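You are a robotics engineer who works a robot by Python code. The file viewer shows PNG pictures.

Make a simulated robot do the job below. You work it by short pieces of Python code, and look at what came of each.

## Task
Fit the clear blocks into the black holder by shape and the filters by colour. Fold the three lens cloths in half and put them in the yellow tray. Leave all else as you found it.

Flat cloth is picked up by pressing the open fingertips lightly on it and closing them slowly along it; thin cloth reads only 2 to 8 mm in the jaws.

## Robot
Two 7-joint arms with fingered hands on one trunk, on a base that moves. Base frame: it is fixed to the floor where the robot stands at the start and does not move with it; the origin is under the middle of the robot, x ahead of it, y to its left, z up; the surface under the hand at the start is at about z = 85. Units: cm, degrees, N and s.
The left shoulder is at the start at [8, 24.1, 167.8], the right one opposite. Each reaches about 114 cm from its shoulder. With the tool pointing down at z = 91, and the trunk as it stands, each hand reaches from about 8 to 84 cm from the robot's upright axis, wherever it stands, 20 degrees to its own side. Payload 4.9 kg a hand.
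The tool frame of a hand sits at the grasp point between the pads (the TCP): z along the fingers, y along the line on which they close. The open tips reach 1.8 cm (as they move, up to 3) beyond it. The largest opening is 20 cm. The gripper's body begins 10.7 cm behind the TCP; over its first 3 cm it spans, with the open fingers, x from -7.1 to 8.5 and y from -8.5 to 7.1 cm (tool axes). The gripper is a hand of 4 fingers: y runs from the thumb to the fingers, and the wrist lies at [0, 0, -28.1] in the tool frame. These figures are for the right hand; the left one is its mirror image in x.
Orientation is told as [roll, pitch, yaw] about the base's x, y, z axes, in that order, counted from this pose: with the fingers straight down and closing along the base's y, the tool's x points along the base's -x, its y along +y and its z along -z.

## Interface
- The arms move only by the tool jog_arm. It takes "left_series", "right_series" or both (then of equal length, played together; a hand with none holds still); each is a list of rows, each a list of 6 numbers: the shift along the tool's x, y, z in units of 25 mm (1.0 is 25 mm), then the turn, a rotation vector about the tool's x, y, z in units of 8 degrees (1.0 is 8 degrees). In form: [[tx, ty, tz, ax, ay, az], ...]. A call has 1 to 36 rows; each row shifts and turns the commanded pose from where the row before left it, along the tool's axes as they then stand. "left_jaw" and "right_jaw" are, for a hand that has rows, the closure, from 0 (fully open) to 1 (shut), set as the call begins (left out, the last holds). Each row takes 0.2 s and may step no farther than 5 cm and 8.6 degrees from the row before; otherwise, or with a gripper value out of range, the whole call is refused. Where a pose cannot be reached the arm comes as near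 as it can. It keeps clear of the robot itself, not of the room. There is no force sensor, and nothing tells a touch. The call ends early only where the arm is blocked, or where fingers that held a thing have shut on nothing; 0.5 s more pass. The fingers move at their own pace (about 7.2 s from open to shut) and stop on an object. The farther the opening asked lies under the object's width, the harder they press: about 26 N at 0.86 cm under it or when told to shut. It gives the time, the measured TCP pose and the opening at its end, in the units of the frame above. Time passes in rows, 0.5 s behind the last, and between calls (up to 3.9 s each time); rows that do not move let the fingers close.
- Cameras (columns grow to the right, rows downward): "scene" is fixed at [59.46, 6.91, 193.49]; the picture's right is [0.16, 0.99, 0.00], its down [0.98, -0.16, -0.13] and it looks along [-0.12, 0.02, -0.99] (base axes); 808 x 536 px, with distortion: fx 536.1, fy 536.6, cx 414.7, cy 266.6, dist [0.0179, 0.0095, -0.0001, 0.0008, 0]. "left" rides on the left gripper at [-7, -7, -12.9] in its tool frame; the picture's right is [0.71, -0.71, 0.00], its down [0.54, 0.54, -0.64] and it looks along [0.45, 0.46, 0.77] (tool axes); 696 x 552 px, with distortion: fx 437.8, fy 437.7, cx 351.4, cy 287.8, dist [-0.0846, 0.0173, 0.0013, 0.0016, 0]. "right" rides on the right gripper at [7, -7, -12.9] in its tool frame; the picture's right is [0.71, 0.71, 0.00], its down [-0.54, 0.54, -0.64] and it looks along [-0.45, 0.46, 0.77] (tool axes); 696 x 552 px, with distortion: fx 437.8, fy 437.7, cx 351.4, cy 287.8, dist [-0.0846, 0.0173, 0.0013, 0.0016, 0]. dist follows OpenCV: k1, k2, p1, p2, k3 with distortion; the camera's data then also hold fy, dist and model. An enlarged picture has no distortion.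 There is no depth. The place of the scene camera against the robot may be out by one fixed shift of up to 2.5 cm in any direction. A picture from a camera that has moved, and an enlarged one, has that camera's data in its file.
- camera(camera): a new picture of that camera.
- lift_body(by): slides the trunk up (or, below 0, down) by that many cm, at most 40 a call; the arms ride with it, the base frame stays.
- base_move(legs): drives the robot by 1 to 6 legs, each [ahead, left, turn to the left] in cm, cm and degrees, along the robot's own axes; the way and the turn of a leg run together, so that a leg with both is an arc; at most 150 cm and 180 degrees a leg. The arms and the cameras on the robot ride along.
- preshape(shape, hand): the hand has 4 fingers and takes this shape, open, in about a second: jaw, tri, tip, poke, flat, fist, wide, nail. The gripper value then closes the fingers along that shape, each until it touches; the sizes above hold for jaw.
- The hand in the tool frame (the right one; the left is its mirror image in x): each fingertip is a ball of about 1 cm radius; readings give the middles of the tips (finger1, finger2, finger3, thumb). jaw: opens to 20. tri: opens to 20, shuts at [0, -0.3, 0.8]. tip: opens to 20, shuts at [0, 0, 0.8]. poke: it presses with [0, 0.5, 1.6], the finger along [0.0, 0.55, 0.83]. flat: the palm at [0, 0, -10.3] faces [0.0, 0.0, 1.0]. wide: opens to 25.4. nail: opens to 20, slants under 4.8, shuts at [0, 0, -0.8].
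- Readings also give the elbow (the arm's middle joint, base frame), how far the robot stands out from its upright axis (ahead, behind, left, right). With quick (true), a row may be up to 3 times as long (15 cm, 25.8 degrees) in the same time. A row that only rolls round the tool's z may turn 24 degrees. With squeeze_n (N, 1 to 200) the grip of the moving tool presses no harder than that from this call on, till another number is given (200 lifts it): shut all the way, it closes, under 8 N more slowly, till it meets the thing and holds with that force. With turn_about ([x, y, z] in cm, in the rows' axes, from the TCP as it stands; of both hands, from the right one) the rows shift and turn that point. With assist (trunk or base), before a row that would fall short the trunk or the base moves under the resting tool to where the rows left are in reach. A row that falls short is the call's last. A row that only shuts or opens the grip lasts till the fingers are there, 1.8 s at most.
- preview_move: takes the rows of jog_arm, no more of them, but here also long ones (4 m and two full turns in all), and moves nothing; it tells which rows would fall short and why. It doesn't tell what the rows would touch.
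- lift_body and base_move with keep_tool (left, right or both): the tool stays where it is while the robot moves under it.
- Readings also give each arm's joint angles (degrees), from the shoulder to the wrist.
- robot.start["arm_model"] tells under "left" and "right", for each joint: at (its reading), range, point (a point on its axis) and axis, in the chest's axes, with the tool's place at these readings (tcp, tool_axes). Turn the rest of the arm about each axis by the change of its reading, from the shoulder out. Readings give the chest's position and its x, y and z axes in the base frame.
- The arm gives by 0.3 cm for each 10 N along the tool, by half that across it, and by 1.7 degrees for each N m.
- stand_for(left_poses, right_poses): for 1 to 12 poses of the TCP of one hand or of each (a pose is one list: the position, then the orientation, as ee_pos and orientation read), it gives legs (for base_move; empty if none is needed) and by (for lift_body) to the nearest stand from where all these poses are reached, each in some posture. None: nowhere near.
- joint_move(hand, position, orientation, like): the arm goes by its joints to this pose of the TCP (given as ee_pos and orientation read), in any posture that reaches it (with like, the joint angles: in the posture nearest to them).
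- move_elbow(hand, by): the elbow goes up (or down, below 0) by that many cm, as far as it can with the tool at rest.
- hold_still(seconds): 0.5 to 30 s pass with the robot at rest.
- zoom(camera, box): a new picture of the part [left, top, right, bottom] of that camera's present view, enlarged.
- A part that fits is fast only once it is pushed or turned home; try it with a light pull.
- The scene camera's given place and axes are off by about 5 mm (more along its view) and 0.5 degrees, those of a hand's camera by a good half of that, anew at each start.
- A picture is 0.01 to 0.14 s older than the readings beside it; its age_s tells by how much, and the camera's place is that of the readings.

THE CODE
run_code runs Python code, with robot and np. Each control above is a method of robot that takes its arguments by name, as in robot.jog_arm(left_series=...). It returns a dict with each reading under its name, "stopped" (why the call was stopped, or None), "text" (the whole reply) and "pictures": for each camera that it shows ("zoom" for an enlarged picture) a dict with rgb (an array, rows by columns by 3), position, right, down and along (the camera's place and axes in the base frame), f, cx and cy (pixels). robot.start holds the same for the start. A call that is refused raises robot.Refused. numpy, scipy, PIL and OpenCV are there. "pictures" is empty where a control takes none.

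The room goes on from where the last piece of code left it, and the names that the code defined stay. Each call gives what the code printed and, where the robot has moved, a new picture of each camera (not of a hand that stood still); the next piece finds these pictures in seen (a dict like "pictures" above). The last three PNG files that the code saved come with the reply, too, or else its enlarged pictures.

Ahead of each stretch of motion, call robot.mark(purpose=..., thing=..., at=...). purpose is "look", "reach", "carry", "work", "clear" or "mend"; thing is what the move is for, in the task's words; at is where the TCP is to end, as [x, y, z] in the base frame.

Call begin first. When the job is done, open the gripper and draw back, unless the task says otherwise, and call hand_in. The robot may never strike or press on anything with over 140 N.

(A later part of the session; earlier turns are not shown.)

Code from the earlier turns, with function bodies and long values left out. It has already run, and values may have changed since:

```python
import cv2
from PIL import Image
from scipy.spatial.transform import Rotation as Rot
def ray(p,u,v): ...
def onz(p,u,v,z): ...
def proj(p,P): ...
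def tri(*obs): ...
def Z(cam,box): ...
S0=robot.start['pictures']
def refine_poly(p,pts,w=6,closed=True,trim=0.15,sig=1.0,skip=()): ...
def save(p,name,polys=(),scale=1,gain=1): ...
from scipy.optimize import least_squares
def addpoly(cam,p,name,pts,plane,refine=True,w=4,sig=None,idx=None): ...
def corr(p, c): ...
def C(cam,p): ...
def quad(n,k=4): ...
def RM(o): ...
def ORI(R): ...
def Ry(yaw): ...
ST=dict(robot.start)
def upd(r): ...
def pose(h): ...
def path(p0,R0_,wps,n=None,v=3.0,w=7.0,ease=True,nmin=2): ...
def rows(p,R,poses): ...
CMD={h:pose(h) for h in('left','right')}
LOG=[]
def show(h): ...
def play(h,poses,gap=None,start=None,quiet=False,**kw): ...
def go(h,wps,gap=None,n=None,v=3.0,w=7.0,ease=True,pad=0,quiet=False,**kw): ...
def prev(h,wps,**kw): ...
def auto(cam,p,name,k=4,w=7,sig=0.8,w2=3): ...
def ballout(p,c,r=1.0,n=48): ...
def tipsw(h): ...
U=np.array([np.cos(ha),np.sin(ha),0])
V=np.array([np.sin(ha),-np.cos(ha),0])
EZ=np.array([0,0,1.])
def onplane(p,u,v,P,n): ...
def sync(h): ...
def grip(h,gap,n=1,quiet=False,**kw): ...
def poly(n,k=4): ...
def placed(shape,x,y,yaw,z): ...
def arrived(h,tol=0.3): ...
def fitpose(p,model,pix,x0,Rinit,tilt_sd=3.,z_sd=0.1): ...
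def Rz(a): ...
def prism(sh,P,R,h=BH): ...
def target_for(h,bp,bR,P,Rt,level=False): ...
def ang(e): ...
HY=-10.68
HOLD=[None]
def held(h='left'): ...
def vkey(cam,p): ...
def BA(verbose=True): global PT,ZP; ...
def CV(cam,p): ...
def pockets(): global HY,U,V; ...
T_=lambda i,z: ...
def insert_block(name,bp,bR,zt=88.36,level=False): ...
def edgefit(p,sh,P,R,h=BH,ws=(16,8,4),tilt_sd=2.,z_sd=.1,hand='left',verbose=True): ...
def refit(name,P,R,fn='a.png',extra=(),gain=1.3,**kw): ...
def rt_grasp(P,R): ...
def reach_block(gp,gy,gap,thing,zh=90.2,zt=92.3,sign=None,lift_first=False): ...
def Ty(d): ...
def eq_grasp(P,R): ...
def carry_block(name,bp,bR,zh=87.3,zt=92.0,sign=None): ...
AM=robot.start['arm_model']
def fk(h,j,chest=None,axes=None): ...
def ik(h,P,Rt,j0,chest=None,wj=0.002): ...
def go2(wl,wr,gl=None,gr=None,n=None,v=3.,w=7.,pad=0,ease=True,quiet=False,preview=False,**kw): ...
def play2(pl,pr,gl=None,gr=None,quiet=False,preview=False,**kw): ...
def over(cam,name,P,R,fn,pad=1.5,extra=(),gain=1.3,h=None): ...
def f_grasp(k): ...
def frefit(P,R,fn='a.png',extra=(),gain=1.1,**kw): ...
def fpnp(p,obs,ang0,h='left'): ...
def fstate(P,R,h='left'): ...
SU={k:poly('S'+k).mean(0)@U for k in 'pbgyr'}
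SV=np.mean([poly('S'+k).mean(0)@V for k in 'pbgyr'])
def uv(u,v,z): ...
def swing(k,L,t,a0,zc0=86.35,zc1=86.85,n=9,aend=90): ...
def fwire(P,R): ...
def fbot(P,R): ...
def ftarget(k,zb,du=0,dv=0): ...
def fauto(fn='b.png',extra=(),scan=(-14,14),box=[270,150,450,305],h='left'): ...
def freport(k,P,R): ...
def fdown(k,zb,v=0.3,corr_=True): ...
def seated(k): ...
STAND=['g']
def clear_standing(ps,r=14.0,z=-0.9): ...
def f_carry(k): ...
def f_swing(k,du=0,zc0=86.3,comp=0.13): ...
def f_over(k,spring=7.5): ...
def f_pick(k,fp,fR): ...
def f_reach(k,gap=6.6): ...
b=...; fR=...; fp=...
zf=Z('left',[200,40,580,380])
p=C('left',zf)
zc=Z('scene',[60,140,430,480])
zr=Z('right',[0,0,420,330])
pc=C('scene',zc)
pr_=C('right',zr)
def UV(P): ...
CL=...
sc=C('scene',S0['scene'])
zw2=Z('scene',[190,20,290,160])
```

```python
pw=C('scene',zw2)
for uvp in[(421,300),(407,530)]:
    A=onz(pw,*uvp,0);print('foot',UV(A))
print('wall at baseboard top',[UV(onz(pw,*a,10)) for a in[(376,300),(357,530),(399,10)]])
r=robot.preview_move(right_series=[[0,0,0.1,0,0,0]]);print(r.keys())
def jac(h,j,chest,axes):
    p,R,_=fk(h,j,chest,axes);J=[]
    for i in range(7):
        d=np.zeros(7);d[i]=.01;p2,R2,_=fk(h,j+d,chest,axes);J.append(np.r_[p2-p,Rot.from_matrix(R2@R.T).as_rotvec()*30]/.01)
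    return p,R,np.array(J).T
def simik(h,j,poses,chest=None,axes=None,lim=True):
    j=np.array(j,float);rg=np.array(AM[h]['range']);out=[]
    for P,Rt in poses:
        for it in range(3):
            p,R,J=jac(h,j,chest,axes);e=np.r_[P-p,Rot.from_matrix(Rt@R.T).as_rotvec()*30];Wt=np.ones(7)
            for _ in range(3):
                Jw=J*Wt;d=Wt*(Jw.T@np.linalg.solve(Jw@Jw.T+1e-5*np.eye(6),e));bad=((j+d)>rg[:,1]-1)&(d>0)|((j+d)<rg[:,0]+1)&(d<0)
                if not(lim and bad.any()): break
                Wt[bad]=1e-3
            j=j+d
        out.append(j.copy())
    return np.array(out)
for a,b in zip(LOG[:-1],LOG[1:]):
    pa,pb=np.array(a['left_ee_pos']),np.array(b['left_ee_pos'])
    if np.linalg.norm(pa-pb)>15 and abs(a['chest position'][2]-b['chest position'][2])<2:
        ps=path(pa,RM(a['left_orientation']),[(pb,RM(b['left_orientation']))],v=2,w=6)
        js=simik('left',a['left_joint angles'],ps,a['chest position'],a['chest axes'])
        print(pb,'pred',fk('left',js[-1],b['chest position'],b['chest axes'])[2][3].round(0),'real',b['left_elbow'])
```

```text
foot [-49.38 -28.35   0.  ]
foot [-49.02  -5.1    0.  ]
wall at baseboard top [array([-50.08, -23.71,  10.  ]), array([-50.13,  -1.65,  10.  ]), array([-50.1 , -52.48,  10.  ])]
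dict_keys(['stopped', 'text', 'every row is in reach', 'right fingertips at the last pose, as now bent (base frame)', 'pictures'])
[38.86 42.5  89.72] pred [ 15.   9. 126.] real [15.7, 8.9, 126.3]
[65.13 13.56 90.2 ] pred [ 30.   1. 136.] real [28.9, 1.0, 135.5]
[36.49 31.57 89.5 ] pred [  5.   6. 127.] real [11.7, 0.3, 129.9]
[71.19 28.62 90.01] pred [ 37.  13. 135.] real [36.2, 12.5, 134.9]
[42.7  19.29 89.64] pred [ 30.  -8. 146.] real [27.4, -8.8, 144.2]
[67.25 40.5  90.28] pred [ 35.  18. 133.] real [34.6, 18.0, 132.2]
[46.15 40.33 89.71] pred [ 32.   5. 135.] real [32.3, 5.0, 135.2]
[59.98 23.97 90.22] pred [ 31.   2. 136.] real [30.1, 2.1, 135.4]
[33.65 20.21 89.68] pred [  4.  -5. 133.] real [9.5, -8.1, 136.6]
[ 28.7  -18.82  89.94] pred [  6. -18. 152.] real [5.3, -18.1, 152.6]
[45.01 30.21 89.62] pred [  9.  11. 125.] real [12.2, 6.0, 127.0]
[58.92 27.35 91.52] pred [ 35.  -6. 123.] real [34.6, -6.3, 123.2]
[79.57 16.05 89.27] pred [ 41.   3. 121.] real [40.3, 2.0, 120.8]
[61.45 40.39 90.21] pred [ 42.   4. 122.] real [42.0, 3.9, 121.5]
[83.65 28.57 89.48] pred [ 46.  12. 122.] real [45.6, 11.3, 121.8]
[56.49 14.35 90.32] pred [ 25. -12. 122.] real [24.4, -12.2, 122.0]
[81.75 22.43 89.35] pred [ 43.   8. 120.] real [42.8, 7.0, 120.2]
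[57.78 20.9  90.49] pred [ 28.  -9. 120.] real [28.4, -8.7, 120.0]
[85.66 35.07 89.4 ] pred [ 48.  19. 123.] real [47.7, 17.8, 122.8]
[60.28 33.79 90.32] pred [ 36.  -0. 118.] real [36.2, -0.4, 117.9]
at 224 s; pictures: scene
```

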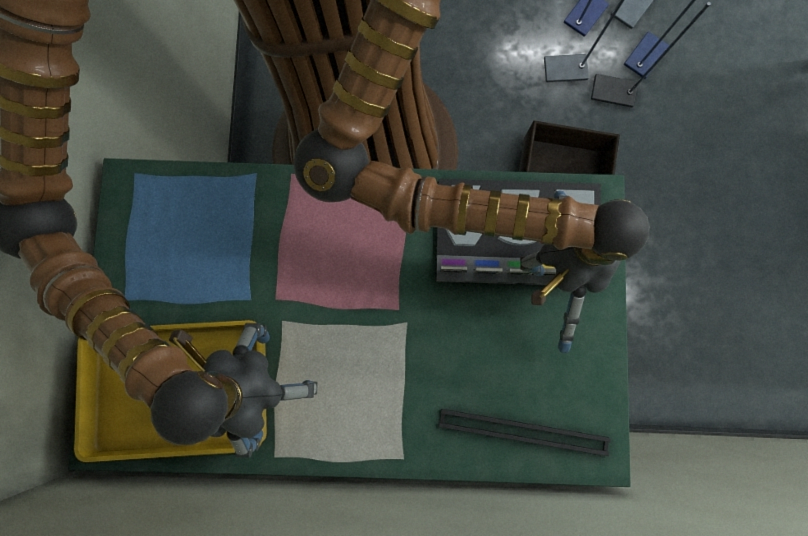

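```python
WALLU=-50.1
YC=HY-90
def Rc(h,tilt_in=0,tilt_fwd=0,yaw=0):
    s=1 if h=='right' else -1   # tool +x = +U ; inner side is +U for the right hand
    return Rz(yaw)@Rot.from_rotvec(-U*np.radians(tilt_fwd)).as_matrix()@Ry(YC)@Ty(s*tilt_in)
print((Rc('left',0,20)[:,2]@V),(Rc('right',2)[:,0])[2])
def postures(h,P,Rt,ch,n=40,seed=0):
    rg=np.array(AM[h]['range']);out=[];sg=1 if h=='left' else -1
    for j3 in range(-140,141,20):
        best=None
        for j1 in(-60,0,60):
            j0=np.array([j1,30,j3,80,0,-70,0.])
            def f(x):
                j=np.r_[x[:2],j3,x[2:]];p,R,_=fk(h,j,ch,np.eye(3));return np.r_[p-P,Rot.from_matrix(R@Rt.T).as_rotvec()*30]
            ix=[0,1,3,4,5,6];s=least_squares(f,j0[ix],bounds=(rg[ix,0]+2,rg[ix,1]-2),max_nfev=40)
            if s.cost<0.02:
                j=np.r_[s.x[:2],j3,s.x[2:]];best=(j,fk(h,j,ch,np.eye(3))[2][3]);break
        if best: out.append(best)
    return out
import time;t0=time.time()
for zs in(155,):
    ch=np.array([0.5,-.1,zs])
    for nm,h,P in[('R blue','right',uv(-39.4,40,86.7)),('R blue up','right',uv(-38,48,103)),('R tray','right',uv(-37,66,87.5)),('R pink','right',uv(-8,39,86.7)),('L blue','left',uv(-17.8,39,86.7)),('L tray','left',uv(-16,65,87.5)),('L pink up','left',uv(13,40,100))]:
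        print(zs,nm,[(int(j[2]),int(j[5]),UV(e).round().astype(int).tolist()) for j,e in postures(h,P,Rc(h),ch)])
print(time.time()-t0)
```

```text
0.34202014332566866 0.03489949670250096
155 R blue [(-140, -60, [-64, 15, 138]), (-40, -97, [-6, 15, 113]), (-20, -100, [-13, 8, 111]), (0, -100, [-18, 5, 111]), (20, -100, [-23, 2, 111]), (40, -97, [-31, -1, 113]), (140, -97, [-6, 15, 113])]
155 R blue up [(-140, -42, [-61, 34, 162]), (-120, -74, [-65, 19, 144]), (120, -74, [1, 49, 144]), (140, -42, [-12, 55, 163])]
155 R tray [(-140, -40, [-53, 44, 147]), (-120, -61, [-56, 36, 137]), (-100, -80, [-52, 28, 125]), (-80, -92, [-43, 25, 117]), (-60, -97, [-36, 25, 114]), (-40, -99, [-32, 25, 113]), (-20, -99, [-29, 25, 113]), (0, -99, [-26, 26, 113]), (20, -99, [-23, 27, 113]), (40, -99, [-20, 28, 113]), (60, -97, [-16, 30, 114]), (80, -92, [-11, 34, 117]), (100, -80, [-5, 41, 125]), (120, -60, [-5, 50, 137]), (140, -39, [-13, 55, 147])]
155 R pink [(-140, -64, [-43, 47, 135]), (-40, -95, [-8, -2, 115]), (-20, -99, [-21, 0, 112]), (0, -100, [-27, 2, 112]), (20, -99, [-34, 6, 112]), (40, -95, [-42, 15, 115]), (140, -64, [18, 14, 135])]
155 L blue [(-140, -98, [10, 8, 113]), (-120, -60, [17, 43, 137]), (-100, -79, [22, 36, 125]), (-80, -91, [22, 28, 117]), (-60, -96, [20, 21, 114]), (-40, -97, [17, 17, 113]), (-20, -98, [16, 15, 113]), (0, -98, [14, 13, 113]), (20, -98, [12, 11, 113]), (40, -98, [10, 8, 113]), (60, -96, [6, 6, 114]), (120, -60, [-16, 4, 136]), (140, -40, [-18, 12, 147])]
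155 L tray [(-140, 49, [8, 42, 141]), (-120, -56, [10, 42, 138]), (-100, -63, [12, 41, 135]), (-80, -70, [12, 39, 131]), (-60, -75, [12, 37, 129]), (-40, -78, [10, 35, 127]), (-20, -80, [8, 33, 126]), (0, -81, [6, 32, 126]), (20, -80, [4, 30, 126]), (40, -78, [1, 29, 127]), (60, -75, [-1, 29, 129]), (80, -70, [-3, 29, 131]), (100, -63, [-5, 30, 135]), (120, -56, [-5, 32, 138]), (140, -49, [-4, 34, 141])]
155 L pink up [(-140, -45, [41, 45, 158]), (-120, -78, [53, 34, 139]), (120, -78, [-16, 12, 138]), (140, -45, [-12, 28, 158])]
16.785343170166016
at 224 s; pictures: none, as the robot has not moved
```

```python
TRAY=np.array([-27.9,69.8]);TA=np.radians(-4.6)
def tray_pair(dv,z,half,tilt):
    a=np.array([np.cos(TA),np.sin(TA)]);n=np.array([-a[1],a[0]]);c=TRAY+dv*n
    l=c+half*a;r=c-half*a
    return (uv(l[0],l[1],z),Rc('left',0,tilt)),(uv(r[0],r[1],z),Rc('right',0,tilt))
def cloth_grips(k,inset=1.8):
    q=CL[k];r=(q[0]+q[3])/2;l=(q[1]+q[2])/2;e=(l-r)/np.linalg.norm(l-r)
    return l-inset*e,r+inset*e
def plan_carry(L,Rr,zfloor=0):
    half=np.linalg.norm((L-Rr)[:2])/2;up=lambda P,z:np.r_[P[:2],z]
    far=tray_pair(8.0,103.5,half,24);wl=[(up(L,92),Rc('left',0,4)),(up(L,99),Rc('left',0,16))];wr=[(up(Rr,92),Rc('right',0,4)),(up(Rr,99),Rc('right',0,16))]
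    for w,P,F,h in((wl,L,far[0][0],'left'),(wr,Rr,far[1][0],'right')):
        w.append((up(P+(F-P)*.15,103.3),Rc(h,0,22)));w.append((up(P+(F-P)*.8,104),Rc(h,0,24)));w.append((up(F,101.5+zfloor),Rc(h,0,24)))
    ll=[];lr=[]
    for dv,z,t in[(7.6,98.5,23),(5.5,95.5,20),(1,91.8,14),(-3.5,88.8,8)]:
        a,b=tray_pair(dv,z+zfloor,half,t);ll.append(a);lr.append(b)
    return wl,wr,ll,lr
def report(h,js,ch):
    E=np.array([UV(fk(h,j,ch,np.eye(3))[2][3]) for j in js]);W=np.array([UV(fk(h,j,ch,np.eye(3))[2][5]) for j in js])
    return 'j3 %.0f..%.0f j4min %.0f j6min %.0f j7 %.0f..%.0f elbowU %.0f..%.0f elbow r min %.0f zmin %.0f wristU min %.0f'%(js[:,2].min(),js[:,2].max(),js[:,3].min(),js[:,5].min(),js[:,6].min(),js[:,6].max(),E[:,0].min(),E[:,0].max(),np.hypot(E[:,0],E[:,1]).min(),E[:,2].min(),W[:,0].min())
ch=np.array([0.55,-.15,157]);J0={}
for h,i,j3 in(('left',0,-25),('right',1,0)):
    P=np.r_[cloth_grips('pink')[i][:2],93];j=[a for a,_ in postures(h,P,Rc(h),ch) if abs(a[2]-round(j3/20)*20)<1][0];J0[h]=j;print(h,j.round())
    cur=(P,Rc(h))
    for k in('pink','blue','white'):
        g=[np.r_[x[:2],86.7]+(5*U if k=='white' else 0) for x in cloth_grips(k)];w=plan_carry(*g)
        wp=[(g[i]+[0,0,7],Rc(h,0,5)),(g[i],Rc(h))] if k!='pink' else [(g[i],Rc(h))]
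        ps=path(*cur,wp,v=5)+path(g[i],Rc(h),w[i]+w[2+i],v=4);e=ps[-1];ps+=path(*e,[(e[0]+[0,0,7],Rc(h,0,12))],v=4)
        js=simik(h,j,ps,ch,np.eye(3));j=js[-1];cur=ps[-1];print('  ',k,report(h,js,ch))
for h in J0:
    ja=np.array(ST[h+'_joint angles']);T=np.array([UV(fk(h,ja+(J0[h]-ja)*s,ch,np.eye(3))[0]) for s in np.linspace(0,1,9)]);E=np.array([UV(fk(h,ja+(J0[h]-ja)*s,ch,np.eye(3))[2][3]) for s in np.linspace(0,1,9)]);print(h,T.round().tolist(),E.round().tolist())
```

```text
left [  -7.   -8.  -20.  115.   -3. -108.   15.]
   pink j3 -31..-19 j4min 44 j6min -106 j7 14..47 elbowU 9..24 elbow r min 23 zmin 112 wristU min -18
   blue j3 -36..-25 j4min 44 j6min -106 j7 44..59 elbowU 9..18 elbow r min 22 zmin 114 wristU min -18
   white j3 -27..-20 j4min 44 j6min -95 j7 11..46 elbowU 9..27 elbow r min 32 zmin 116 wristU min -18
right [ -17.  -19.    0.  125.    0. -106.   28.]
   pink j3 -3..33 j4min 89 j6min -105 j7 -24..32 elbowU -31..-21 elbow r min 27 zmin 112 wristU min -39
   blue j3 30..34 j4min 89 j6min -101 j7 -24..-16 elbowU -27..-21 elbow r min 26 zmin 112 wristU min -39
   white j3 17..32 j4min 73 j6min -99 j7 -24..17 elbowU -22..-13 elbow r min 28 zmin 113 wristU min -39
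left [[45.0, 45.0, 107.0], [52.0, 50.0, 114.0], [55.0, 55.0, 119.0], [54.0, 59.0, 121.0], [49.0, 61.0, 120.0], [42.0, 61.0, 115.0], [34.0, 58.0, 108.0], [24.0, 51.0, 100.0], [13.0, 40.0, 93.0]] [[4.0, 34.0, 131.0], [9.0, 33.0, 127.0], [14.0, 31.0, 124.0], [18.0, 28.0, 120.0], [21.0, 24.0, 117.0], [23.0, 19.0, 115.0], [25.0, 14.0, 113.0], [25.0, 8.0, 112.0], [24.0, 1.0, 112.0]]
right [[-9.0, 67.0, 116.0], [-0.0, 66.0, 116.0], [6.0, 64.0, 116.0], [9.0, 61.0, 114.0], [11.0, 58.0, 111.0], [10.0, 54.0, 107.0], [7.0, 49.0, 102.0], [1.0, 44.0, 97.0], [-8.0, 39.0, 93.0]] [[-39.0, 43.0, 130.0], [-33.0, 42.0, 125.0], [-28.0, 38.0, 121.0], [-24.0, 34.0, 118.0], [-21.0, 28.0, 115.0], [-20.0, 21.0, 113.0], [-20.0, 15.0, 112.0], [-23.0, 9.0, 112.0], [-27.0, 3.0, 113.0]]
at 224 s; pictures: none, as the robot has not moved
```

```python
robot.mark(purpose='clear',thing='yellow filter',at=(pose('left')[0]+[0,0,14]).tolist())
r=upd(robot.lift_body(by=14));sync('left');sync('right');print(ST['chest position'],r['stopped'])
gL,gR=cloth_grips('pink');print(UV(gL),UV(gR))
robot.mark(purpose='reach',thing='pink lens cloth',at=[gL[0],gL[1],96])
upd(robot.preshape(shape='jaw',hand='left'))
go2([(uv(34,45,105),Ry(-55))],[(uv(-9,54,106),Ry(-55))],gl=6,gr=6,n=12,squeeze_n=15)
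ch=np.array(ST['chest position'])
for h,P in(('right',gR),('left',gL)):
    J0[h],e=ik(h,np.r_[P[:2],96],Rc(h,0,5),J0[h]);ja=np.array(ST[h+'_joint angles'])
    print(h,J0[h].round(),e,[UV(fk(h,ja+(J0[h]-ja)*s)[0]).round().tolist() for s in np.linspace(0,1,7)])
```

```text
[0.69, -0.17, 156.77] None
[12.99 40.31 85.  ] [-8.12 39.21 85.  ]
left t 229.4 pos [52.07, 32.18, 106.04] ori [-0.1, -2.7, -24.4] gap 6.82 | cmd [ 52.07  32.18 106.04] [ -0.1  -2.7 -24.4] 
  j [-57.0, 53.3, 102.1, 122.3, -49.8, -100.3, 0.1] elbow [30.69, -3.3, 129.4] tips [[-4.03, 0.04, 0.76], [-0.02, 3.95, 0.78], [4.02, 0.01, 0.8], [0.09, -4.69, 0.79]] stopped stopped in row 6 (right hand): the arm was blocked; the commanded pose is now the measured one
right t 229.4 pos [60.33, -19.74, 112.03] ori [0.2, 0.1, -24.6] gap 6.12 | cmd [ 60.33 -19.74 112.03] [  0.2   0.1 -24.6] 
  j [52.0, 50.6, -82.9, 113.0, 54.4, -109.4, -13.2] elbow [32.8, -49.0, 128.8] tips [[3.68, -0.05, 0.71], [0.0, 3.75, 0.77], [-3.78, 0.01, 0.7], [0.01, -3.57, 0.79]] stopped stopped in row 6 (right hand): the arm was blocked; the commanded pose is now the measured one
right [ -18.  -21.   -1.  131.   -3. -106.   29.] 6.887424965299789e-05 [[-8.0, 62.0, 112.0], [4.0, 62.0, 115.0], [11.0, 59.0, 117.0], [13.0, 56.0, 114.0], [11.0, 51.0, 109.0], [4.0, 45.0, 102.0], [-8.0, 39.0, 96.0]]
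left [  -7.  -10.  -20.  122.   -5. -108.   14.] 6.905784918349171e-05 [[41.0, 45.0, 106.0], [50.0, 52.0, 115.0], [52.0, 57.0, 121.0], [47.0, 60.0, 120.0], [39.0, 59.0, 114.0], [27.0, 53.0, 104.0], [13.0, 40.0, 96.0]]
at 229 s; pictures: scene, right, left
```

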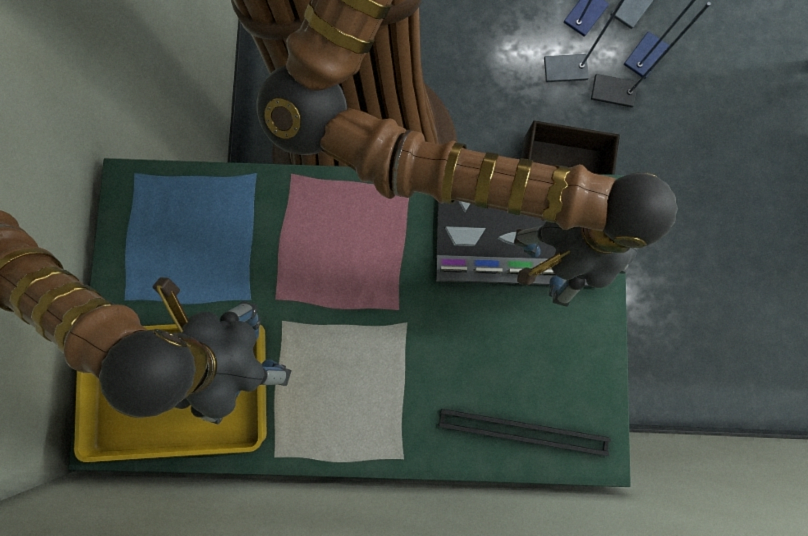

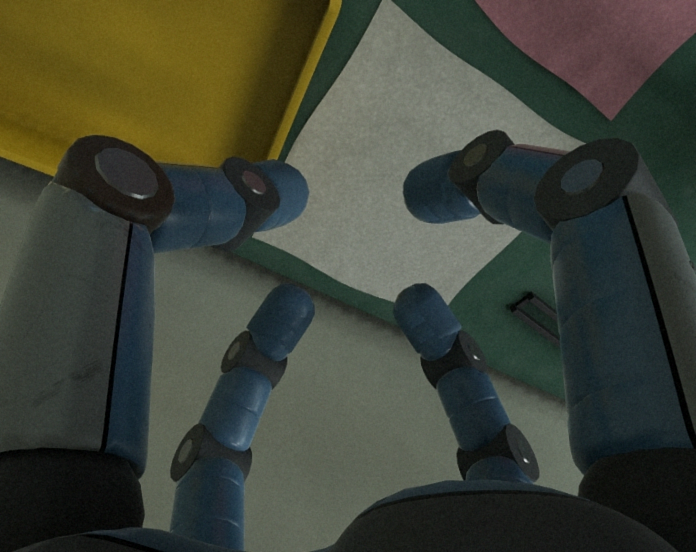

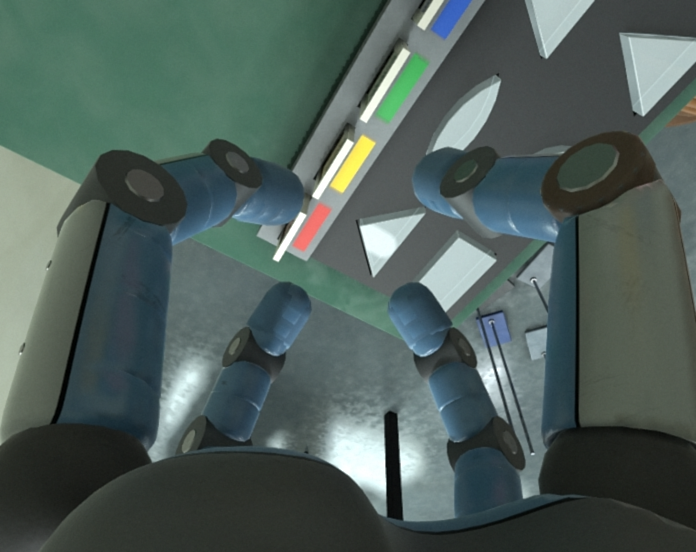

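```python
print(LOG[-1]['text'])
h='right';ja=np.array(ST[h+'_joint angles'])
print([UV(fk(h,ja+(J0[h]-ja)*s)[2][3]).round(1).tolist() for s in np.linspace(0,1,11)])
js=simik('right',LOG[-2]['right_joint angles'],path(np.array(LOG[-2]['right_ee_pos'])+[0,0,14],RM(LOG[-2]['right_orientation']),[(uv(-9,54,106),Ry(-55))],n=12))
print([round(UV(fk('right',j)[2][3])[0],1) for j in js])
```

```text
t: 229.4
left_ee_pos: [52.07, 32.18, 106.04]
left_orientation: [-0.1, -2.7, -24.4]
left_finger_gap: 6.82
left_shape: jaw
left_fingertips: [[-4.03, 0.04, 0.76], [-0.02, 3.95, 0.78], [4.02, 0.01, 0.8], [0.09, -4.69, 0.79]]
left_joint angles: [-57.0, 53.3, 102.1, 122.3, -49.8, -100.3, 0.1]
left_elbow: [30.69, -3.3, 129.4]
right_ee_pos: [60.33, -19.74, 112.03]
right_orientation: [0.2, 0.1, -24.6]
right_finger_gap: 6.12
right_shape: jaw
right_fingertips: [[3.68, -0.05, 0.71], [0.0, 3.75, 0.77], [-3.78, 0.01, 0.7], [0.01, -3.57, 0.79]]
right_joint angles: [52.0, 50.6, -82.9, 113.0, 54.4, -109.4, -13.2]
right_elbow: [32.8, -49.0, 128.8]
left joints allow a turn about the tool's z of: [190.0, -200.0]
right joints allow a turn about the tool's z of: [190.0, -170.0]
trunk travel left (down, up): [-58.6, 25.4]
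robot x, y, heading: [-0.37, -0.04, -0.0]
stands out: [69.0, 30.0, 41.0, 58.0]
chest position: [0.61, -0.15, 156.78]
chest axes: [[1.0, 0.0017, -0.004], [-0.0017, 1.0, 0.0011], [0.004, -0.0011, 1.0]]
stopped in row 6 (right hand): the arm was blocked; the commanded pose is now the measured one
[[-42.1, 41.3, 128.8], [-36.6, 40.7, 125.1], [-31.5, 38.8, 121.7], [-27.1, 35.8, 118.8], [-23.5, 31.8, 116.4], [-21.0, 27.0, 114.4], [-19.8, 21.8, 113.0], [-19.8, 16.3, 112.1], [-21.3, 11.0, 111.9], [-24.0, 6.0, 112.4], [-27.9, 1.8, 113.5]]
[np.float64(-39.1), np.float64(-39.4), np.float64(-39.7), np.float64(-40.0), np.float64(-40.2), np.float64(-40.5), np.float64(-40.6), np.float64(-40.8), np.float64(-40.9), np.float64(-40.6), np.float64(-40.6), np.float64(-40.6)]
at 229 s; pictures: none, as the robot has not moved
```

```python
for h,P in(('right',gR),('left',gL)):
    q=np.r_[P[:2],96];robot.mark(purpose='reach',thing='pink lens cloth',at=q.tolist())
    r=upd(robot.joint_move(hand=h,position=q.tolist(),orientation=ORI(Rc(h,0,5)).tolist(),like=J0[h].tolist()));sync(h);show(h);print(ST['stands out'])
    if r['stopped']: break
```

```text
right t 234.9 pos [37.02, -15.24, 95.98] ori [5.0, 0.1, -100.7] gap 6.05 | cmd [ 37.02 -15.24  95.98] [   5.     0.1 -100.7] 
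  j [-17.0, -21.2, -1.8, 131.5, -3.3, -105.7, 28.4] elbow [-3.8, -27.5, 113.6] tips [[3.97, 0.09, 0.7], [0.04, 3.98, 0.69], [-4.01, 0.01, 0.83], [-0.01, -3.97, 0.73]] stopped None
[61.0, 30.0, 41.0, 35.0]
left t 241.5 pos [42.03, 5.3, 96.0] ori [5.1, 0.2, -100.9] gap 5.94 | cmd [42.03  5.3  96.  ] [   5.1    0.2 -100.9] 
  j [-8.2, -10.1, -19.5, 122.0, -5.2, -107.5, 14.6] elbow [3.8, 23.4, 112.1] tips [[-4.03, 0.04, 0.76], [0.0, 3.93, 0.77], [3.98, -0.03, 0.8], [0.01, -4.02, 0.8]] stopped None
[51.0, 30.0, 33.0, 35.0]
at 241 s; pictures: scene, right, left
```

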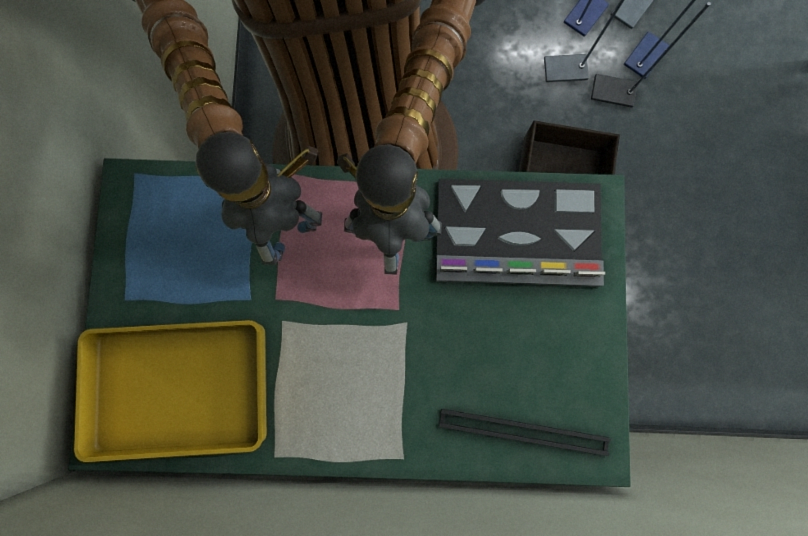

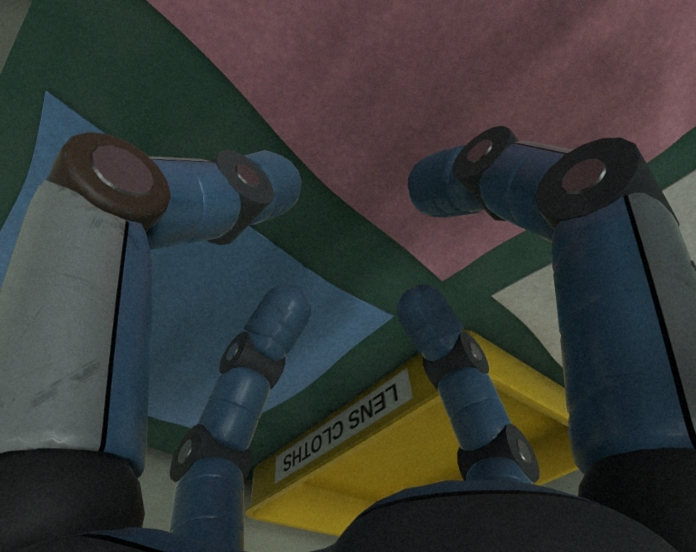

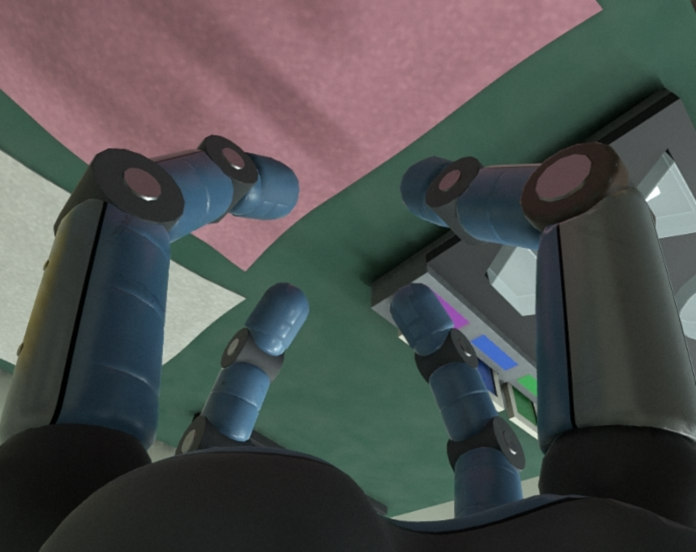

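```python
def mask_of(rgb,k):
    hsv=cv2.cvtColor(cv2.GaussianBlur(rgb,(0,0),1),cv2.COLOR_RGB2HSV).astype(int);H,S_,Vv=hsv[...,0],hsv[...,1],hsv[...,2]
    if k=='pink': m=((H>158)|(H<2))&(S_>45)&(Vv>45)
    if k=='blue': m=(H>96)&(H<112)&(S_>90)&(Vv>45)
    if k=='white': m=(S_<45)&(Vv>75)
    return cv2.morphologyEx(m.astype(np.uint8),cv2.MORPH_OPEN,np.ones((3,3)))
def contour(p,k,near,z=85.0):
    m=mask_of(p['rgb'],k);n,lab=cv2.connectedComponents(m);u,v=proj(p,near)[0];m=(lab==lab[int(v),int(u)]).astype(np.uint8)
    c=max(cv2.findContours(m,cv2.RETR_EXTERNAL,cv2.CHAIN_APPROX_NONE)[0],key=len)[:,0]
    return np.array([onz(p,a,b,z) for a,b in c])
GR={}
for k in CL:
    p_=pc if k!='pink' else C('scene',S0['scene'])
    c=contour(p_,k,CL[k].mean(0));q=CL[k];r_=(q[0]+q[3])/2;l_=(q[1]+q[2])/2;e=(l_-r_)/np.linalg.norm(l_-r_);n=np.cross(e,EZ)
    s=(c-r_)@e;t=(c-r_)@n;mid=np.abs(s-12.5)<9
    tn,tf=np.median(t[mid&(t<0)]),np.median(t[mid&(t>0)]);t0=(tn+tf)/2
    band=np.abs(t-t0)<4.5;s0=np.percentile(s[band&(s<12)],80);s1=np.percentile(s[band&(s>12)],20)
    GR[k]=(r_+(s1-1.6)*e+t0*n,r_+(s0+1.6)*e+t0*n,ang(e)-ang(U));print(k,tn,tf,s0,s1,UV(GR[k][0]),UV(GR[k][1]),GR[k][2])
gL,gR,yw=GR['pink'];gL=np.r_[gL[:2],86.7];gR=np.r_[gR[:2],86.7]
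w=plan_carry(gL,gR)
go2([(gL,Rc('left',2,0,yw))]+w[0]+w[2],[(gR,Rc('right',2,0,yw))]+w[1]+w[3],preview=True)
```

```text
blue -12.368291093407759 13.523259475241098 -0.5164103482690765 24.483955787767673 [-18.17  39.94  85.  ] [-39.96  40.49  85.  ] 1.437200601188792
pink -12.354854030164766 13.035517618752044 -0.36164299871696143 24.208904184635927 [12.64 40.63 85.  ] [-8.7  39.52 85.  ] -2.9713323554169193
white -12.496971708301107 13.33780556783734 6.098792155705429 24.487313444306004 [13.97 69.54 85.  ] [-1.22 69.77 85.  ] 0.8735110382315554
32 every row is in reach
left fingertips at the last pose, as now bent (base frame): [[60.5, -33.4, 88.1], [65.0, -30.2, 88.6], [61.9, -25.7, 88.0], [57.3, -28.8, 87.5]]
right fingertips at the last pose, as now bent (base frame): [[59.5, -46.9, 88.1], [62.7, -51.6, 88.7], [58.0, -54.7, 88.1], [54.9, -50.1, 87.5]]
at 241 s; pictures: scene
```

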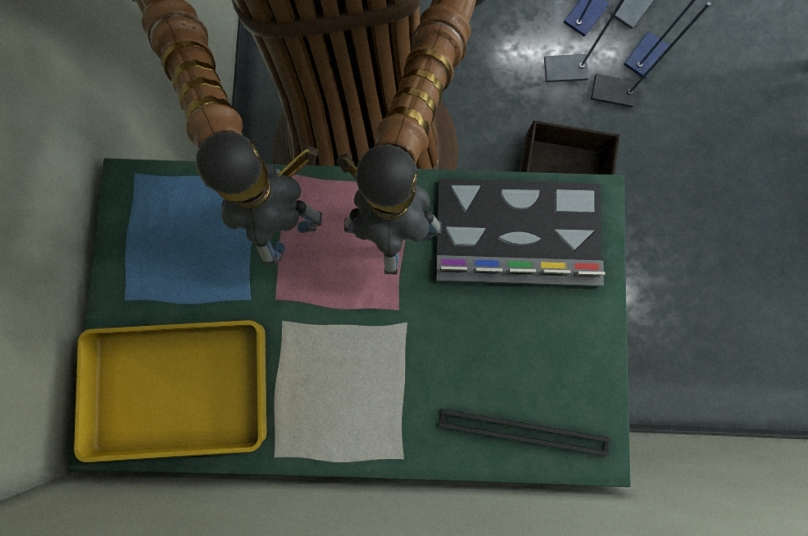

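```python
gL[2]=gR[2]=86.6
robot.mark(purpose='reach',thing='pink lens cloth',at=gL.tolist())
RL,RR=Rc('left',2,0,yw),Rc('right',2,0,yw)
go2([(gL+[0,0,2],RL),(gL,RL)],[(gR+[0,0,2],RR),(gR,RR)],v=1.5)
print(tipsw('left')[:,2],tipsw('right')[:,2])
```

```text
left t 243.7 pos [42.28, 4.77, 86.97] ori [-0.1, -1.5, -103.3] gap 6.03 | cmd [42.27  4.83 86.6 ] [   0.     -2.   -103.73] 
  j [-7.3, -8.5, -18.4, 108.0, -1.2, -99.6, 11.9] elbow [4.99, 23.2, 112.0] tips [[-4.03, 0.04, 0.76], [0.0, 3.93, 0.77], [3.98, -0.03, 0.8], [0.01, -4.02, 0.8]] stopped None
right t 243.7 pos [37.08, -15.9, 86.99] ori [-0.3, 1.8, -103.7] gap 6.12 | cmd [ 37.2  -15.93  86.6 ] [   0.      2.   -103.73] 
  j [-13.9, -20.3, -0.1, 118.2, 1.7, -97.4, 28.0] elbow [-3.2, -26.8, 113.4] tips [[3.97, 0.09, 0.7], [0.04, 3.98, 0.69], [-4.01, 0.01, 0.83], [-0.01, -3.97, 0.73]] stopped None
[86.32 86.19 86.07 86.18] [86.41 86.28 86.03 86.28]
at 244 s; pictures: scene, right, left
```

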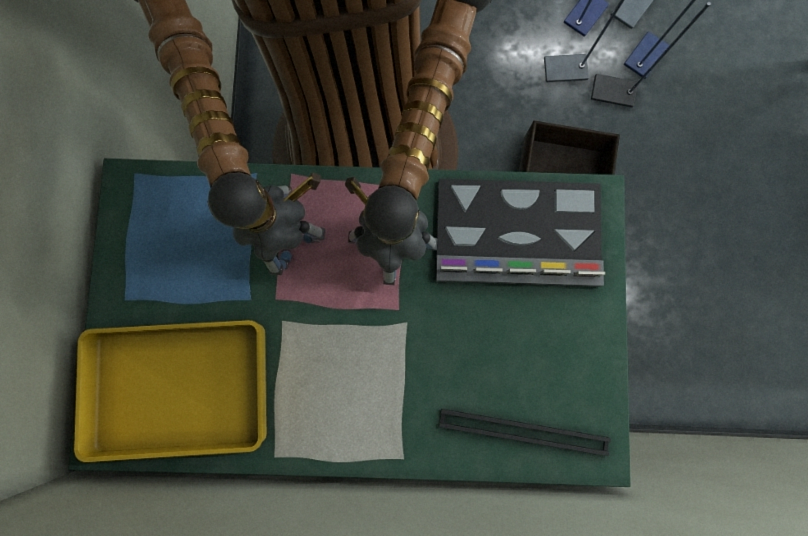

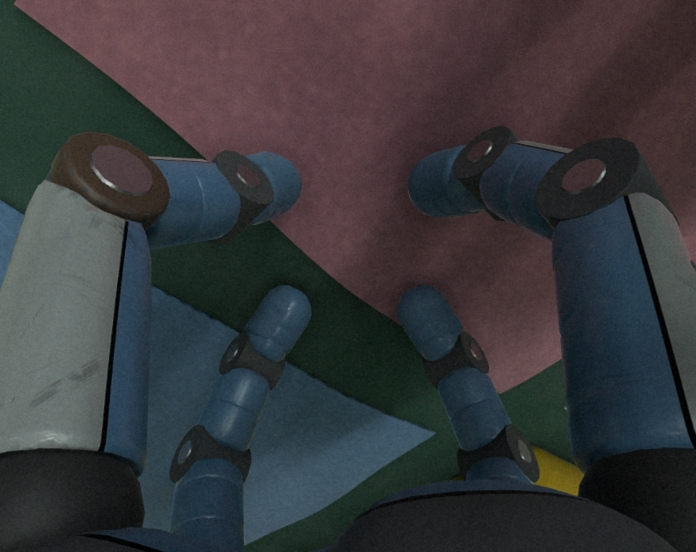

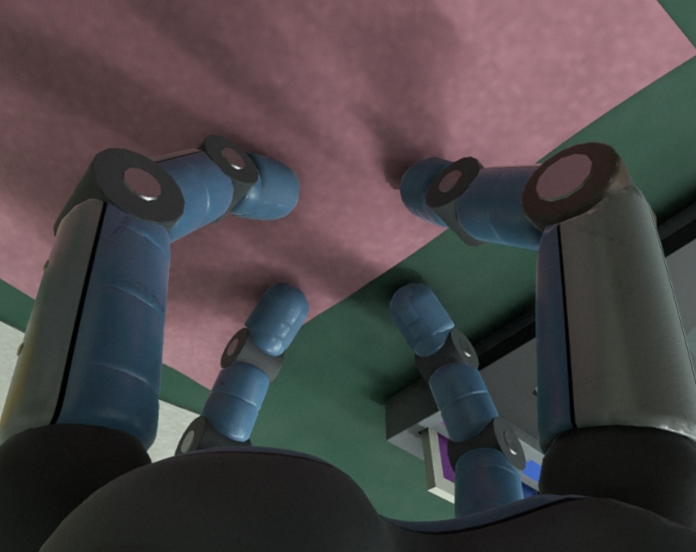

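```python
robot.mark(purpose='work',thing='pink lens cloth',at=gL.tolist())
play2([(gL+[0,0,.01*i],RL) for i in range(1,12)],[(gR+[0,0,.01*i],RR) for i in range(1,12)],gl=0,gr=0,squeeze_n=18)
za=Z('left',[230,130,480,350]);zb=Z('right',[230,130,480,350]);save(za,'a.png',gain=1.5);save(zb,'b.png',gain=2)
```

```text
left t 250.8 pos [42.44, 4.85, 87.37] ori [0.5, -2.0, -103.7] gap 0.0 | cmd [42.27  4.83 86.71] [  -0.     -2.   -103.73] 
  j [-7.2, -8.7, -18.2, 108.8, -0.9, -99.6, 11.2] elbow [4.9, 23.2, 112.0] tips [[-0.71, 0.06, 1.18], [0.28, 0.89, 1.29], [0.92, -0.22, 1.29], [0.02, -1.21, 1.11]] stopped None
right t 250.8 pos [37.11, -15.81, 87.32] ori [0.0, 2.3, -103.7] gap 0.0 | cmd [ 37.2  -15.93  86.71] [   0.      2.   -103.73] 
  j [-13.8, -20.5, 0.0, 118.9, 2.1, -97.3, 27.8] elbow [-3.4, -26.9, 113.5] tips [[0.89, 0.13, 1.18], [-0.17, 1.03, 0.97], [-1.1, 0.04, 1.13], [0.03, -0.84, 1.04]] stopped None
at 251 s; pictures: scene, right, left, a.png, b.png
```

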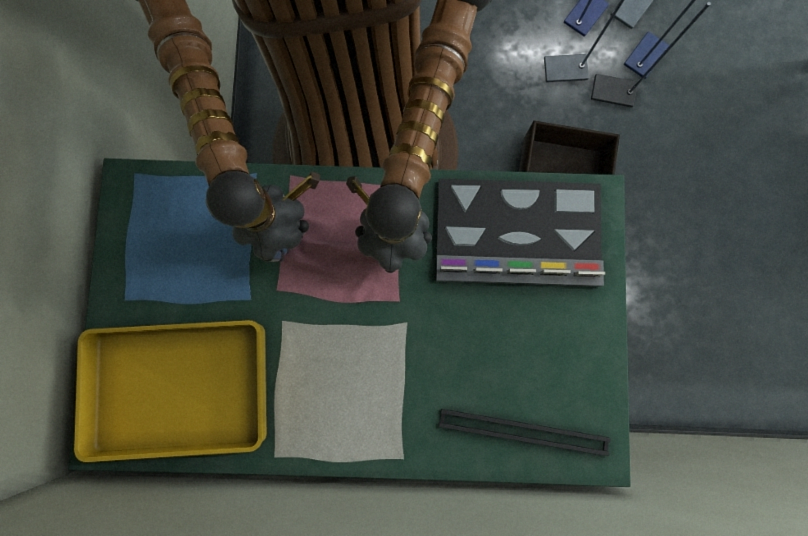

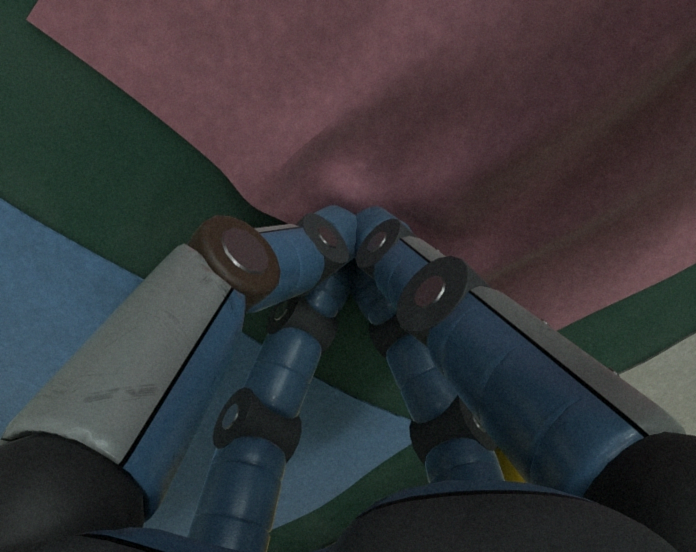

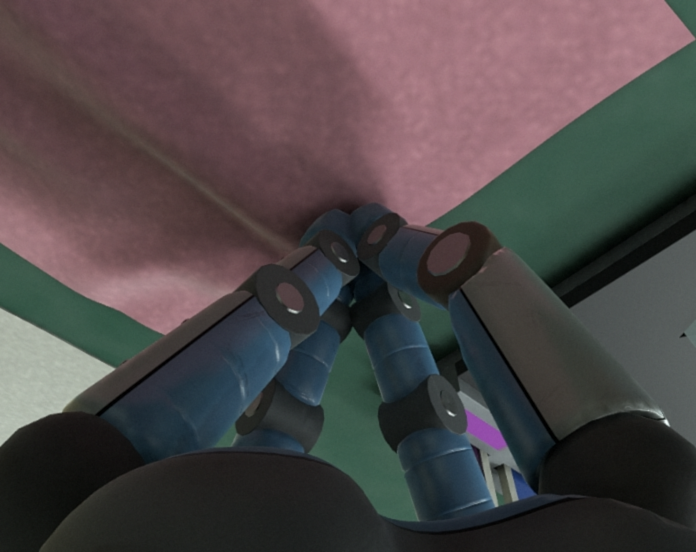

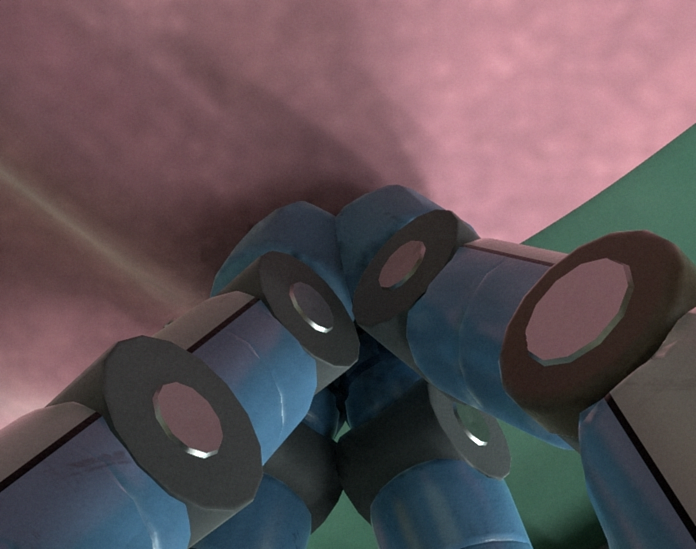

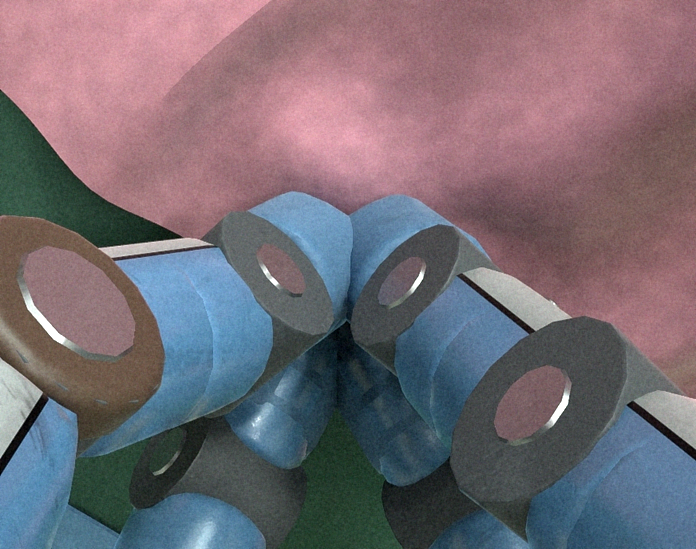

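```python
robot.mark(purpose='carry',thing='pink lens cloth',at=np.r_[gL[:2],90].tolist())
go2([(np.r_[gL[:2],90],Rc('left',1,2,yw))],[(np.r_[gR[:2],90],Rc('right',1,2,yw))],v=1.0)
```

```text
left t 253.2 pos [42.22, 4.72, 89.95] ori [2.0, -1.3, -103.8] gap 0.0 | cmd [42.27  4.83 90.  ] [   2.     -1.   -103.77] 
  j [-7.8, -9.6, -18.6, 113.2, -2.2, -101.7, 11.7] elbow [4.2, 23.3, 112.0] tips [[-1.05, 0.08, 0.99], [0.05, 1.2, 1.03], [1.07, -0.03, 1.06], [0.0, -1.09, 0.99]] stopped None
right t 253.2 pos [37.12, -16.0, 90.02] ori [1.9, 0.8, -103.7] gap 0.0 | cmd [ 37.2  -15.93  90.  ] [   2.     1.  -103.7] 
  j [-14.4, -21.1, -0.9, 123.1, -0.6, -100.0, 29.0] elbow [-3.8, -27.0, 113.6] tips [[0.89, 0.13, 1.18], [-0.17, 1.03, 0.97], [-1.1, 0.04, 1.13], [0.03, -0.84, 1.04]] stopped None
at 253 s; pictures: scene, right, left
```

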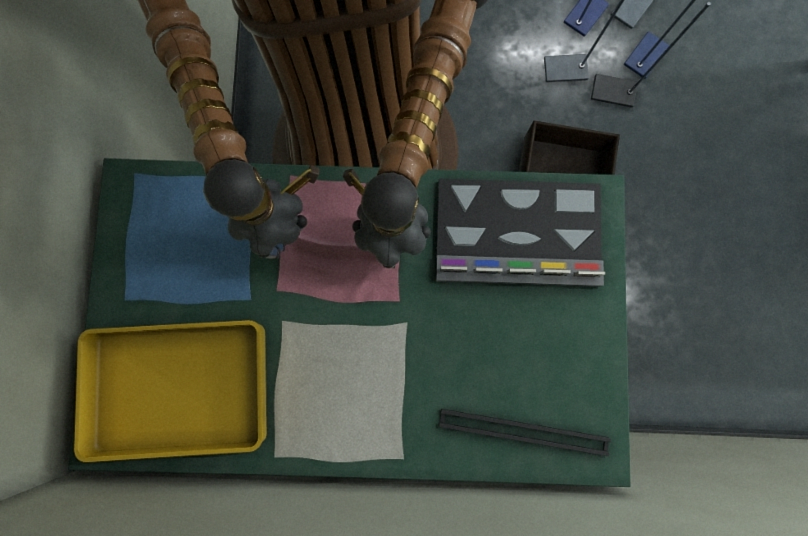

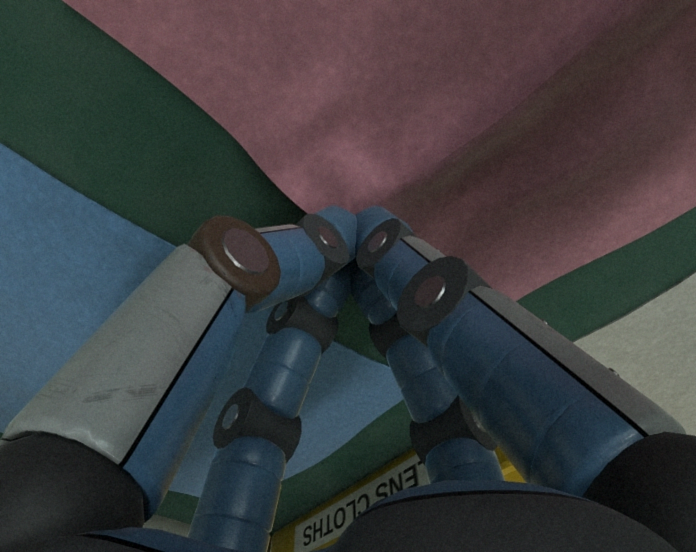

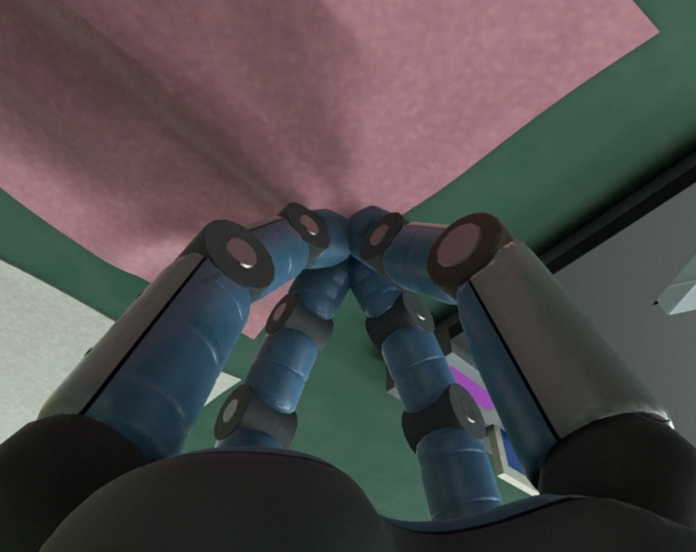

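```python
zp=Z('scene',[260,165,440,320]);save(zp,'a.png',gain=1.7)
za=Z('left',[0,0,460,365]);zb=Z('right',[236,0,696,365]);save(za,'b.png',gain=1.5);save(zb,'c.png',gain=2.2)
```

```text
at 253 s; pictures: a.png, b.png, c.png
```

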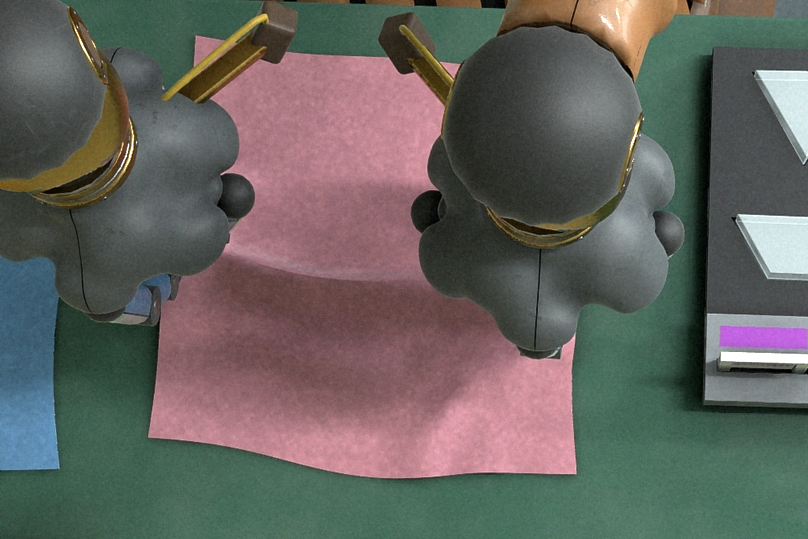

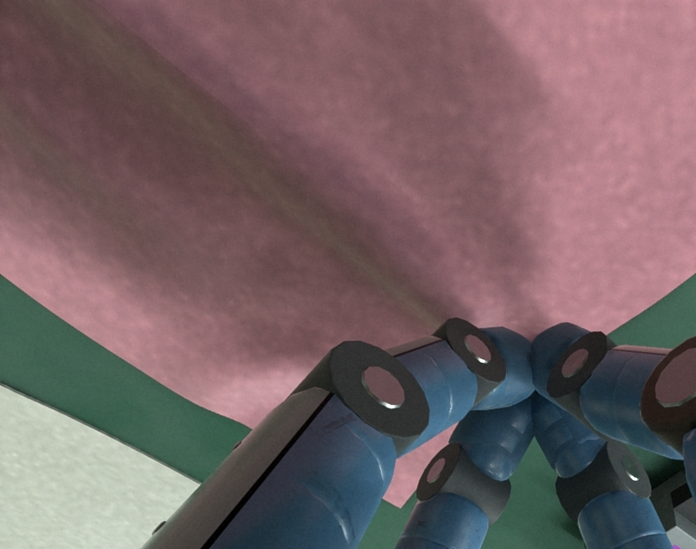

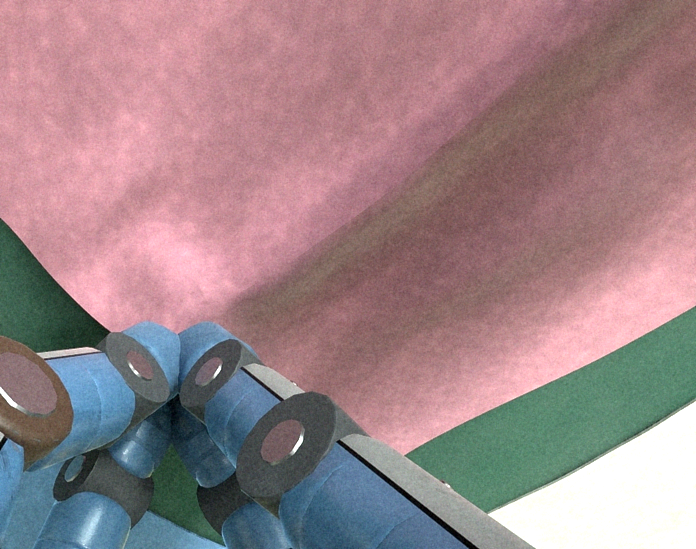

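```python
def ortho(p,u0,u1,v0,v1,z=85.0,s=16):
    uu,vv=np.meshgrid(np.arange(u0,u1,1/s),np.arange(v0,v1,1/s));P=uu[...,None]*U+vv[...,None]*V+z*EZ
    q=proj(p,P.reshape(-1,3)).reshape(uu.shape+(2,)).astype(np.float32)
    X=(P-p['position'])@p['along'];rr=np.hypot((P-p['position'])@p['right'],(P-p['position'])@p['down'])/np.maximum(X,1e-3);q[(X<=0)|(rr>1.3)]=-5
    return cv2.remap(p['rgb'],q[...,0],q[...,1],cv2.INTER_LINEAR)
ims=[ortho(C('scene',zp),-16,20,22,58),ortho(C('right',seen['right']),-16,20,22,58),ortho(C('left',seen['left']),-16,20,22,58)]
ims=[np.clip(a*g,0,255).astype(np.uint8) for a,g in zip(ims,(1.5,2.2,1.5))]
for a in ims:
    for h in('left','right'):
        c=UV(pose(h)[0]);cv2.drawMarker(a,(int((c[0]+16)*16),int((c[1]-22)*16)),(255,255,0),cv2.MARKER_CROSS,14)
    cv2.polylines(a,[np.array([[(UV(x)[0]+16)*16,(UV(x)[1]-22)*16] for x in CL['pink']]).astype(np.int32)],True,(255,255,255))
Image.fromarray(np.hstack(ims)).save('a.png')
```

```text
at 253 s; pictures: a.png
```

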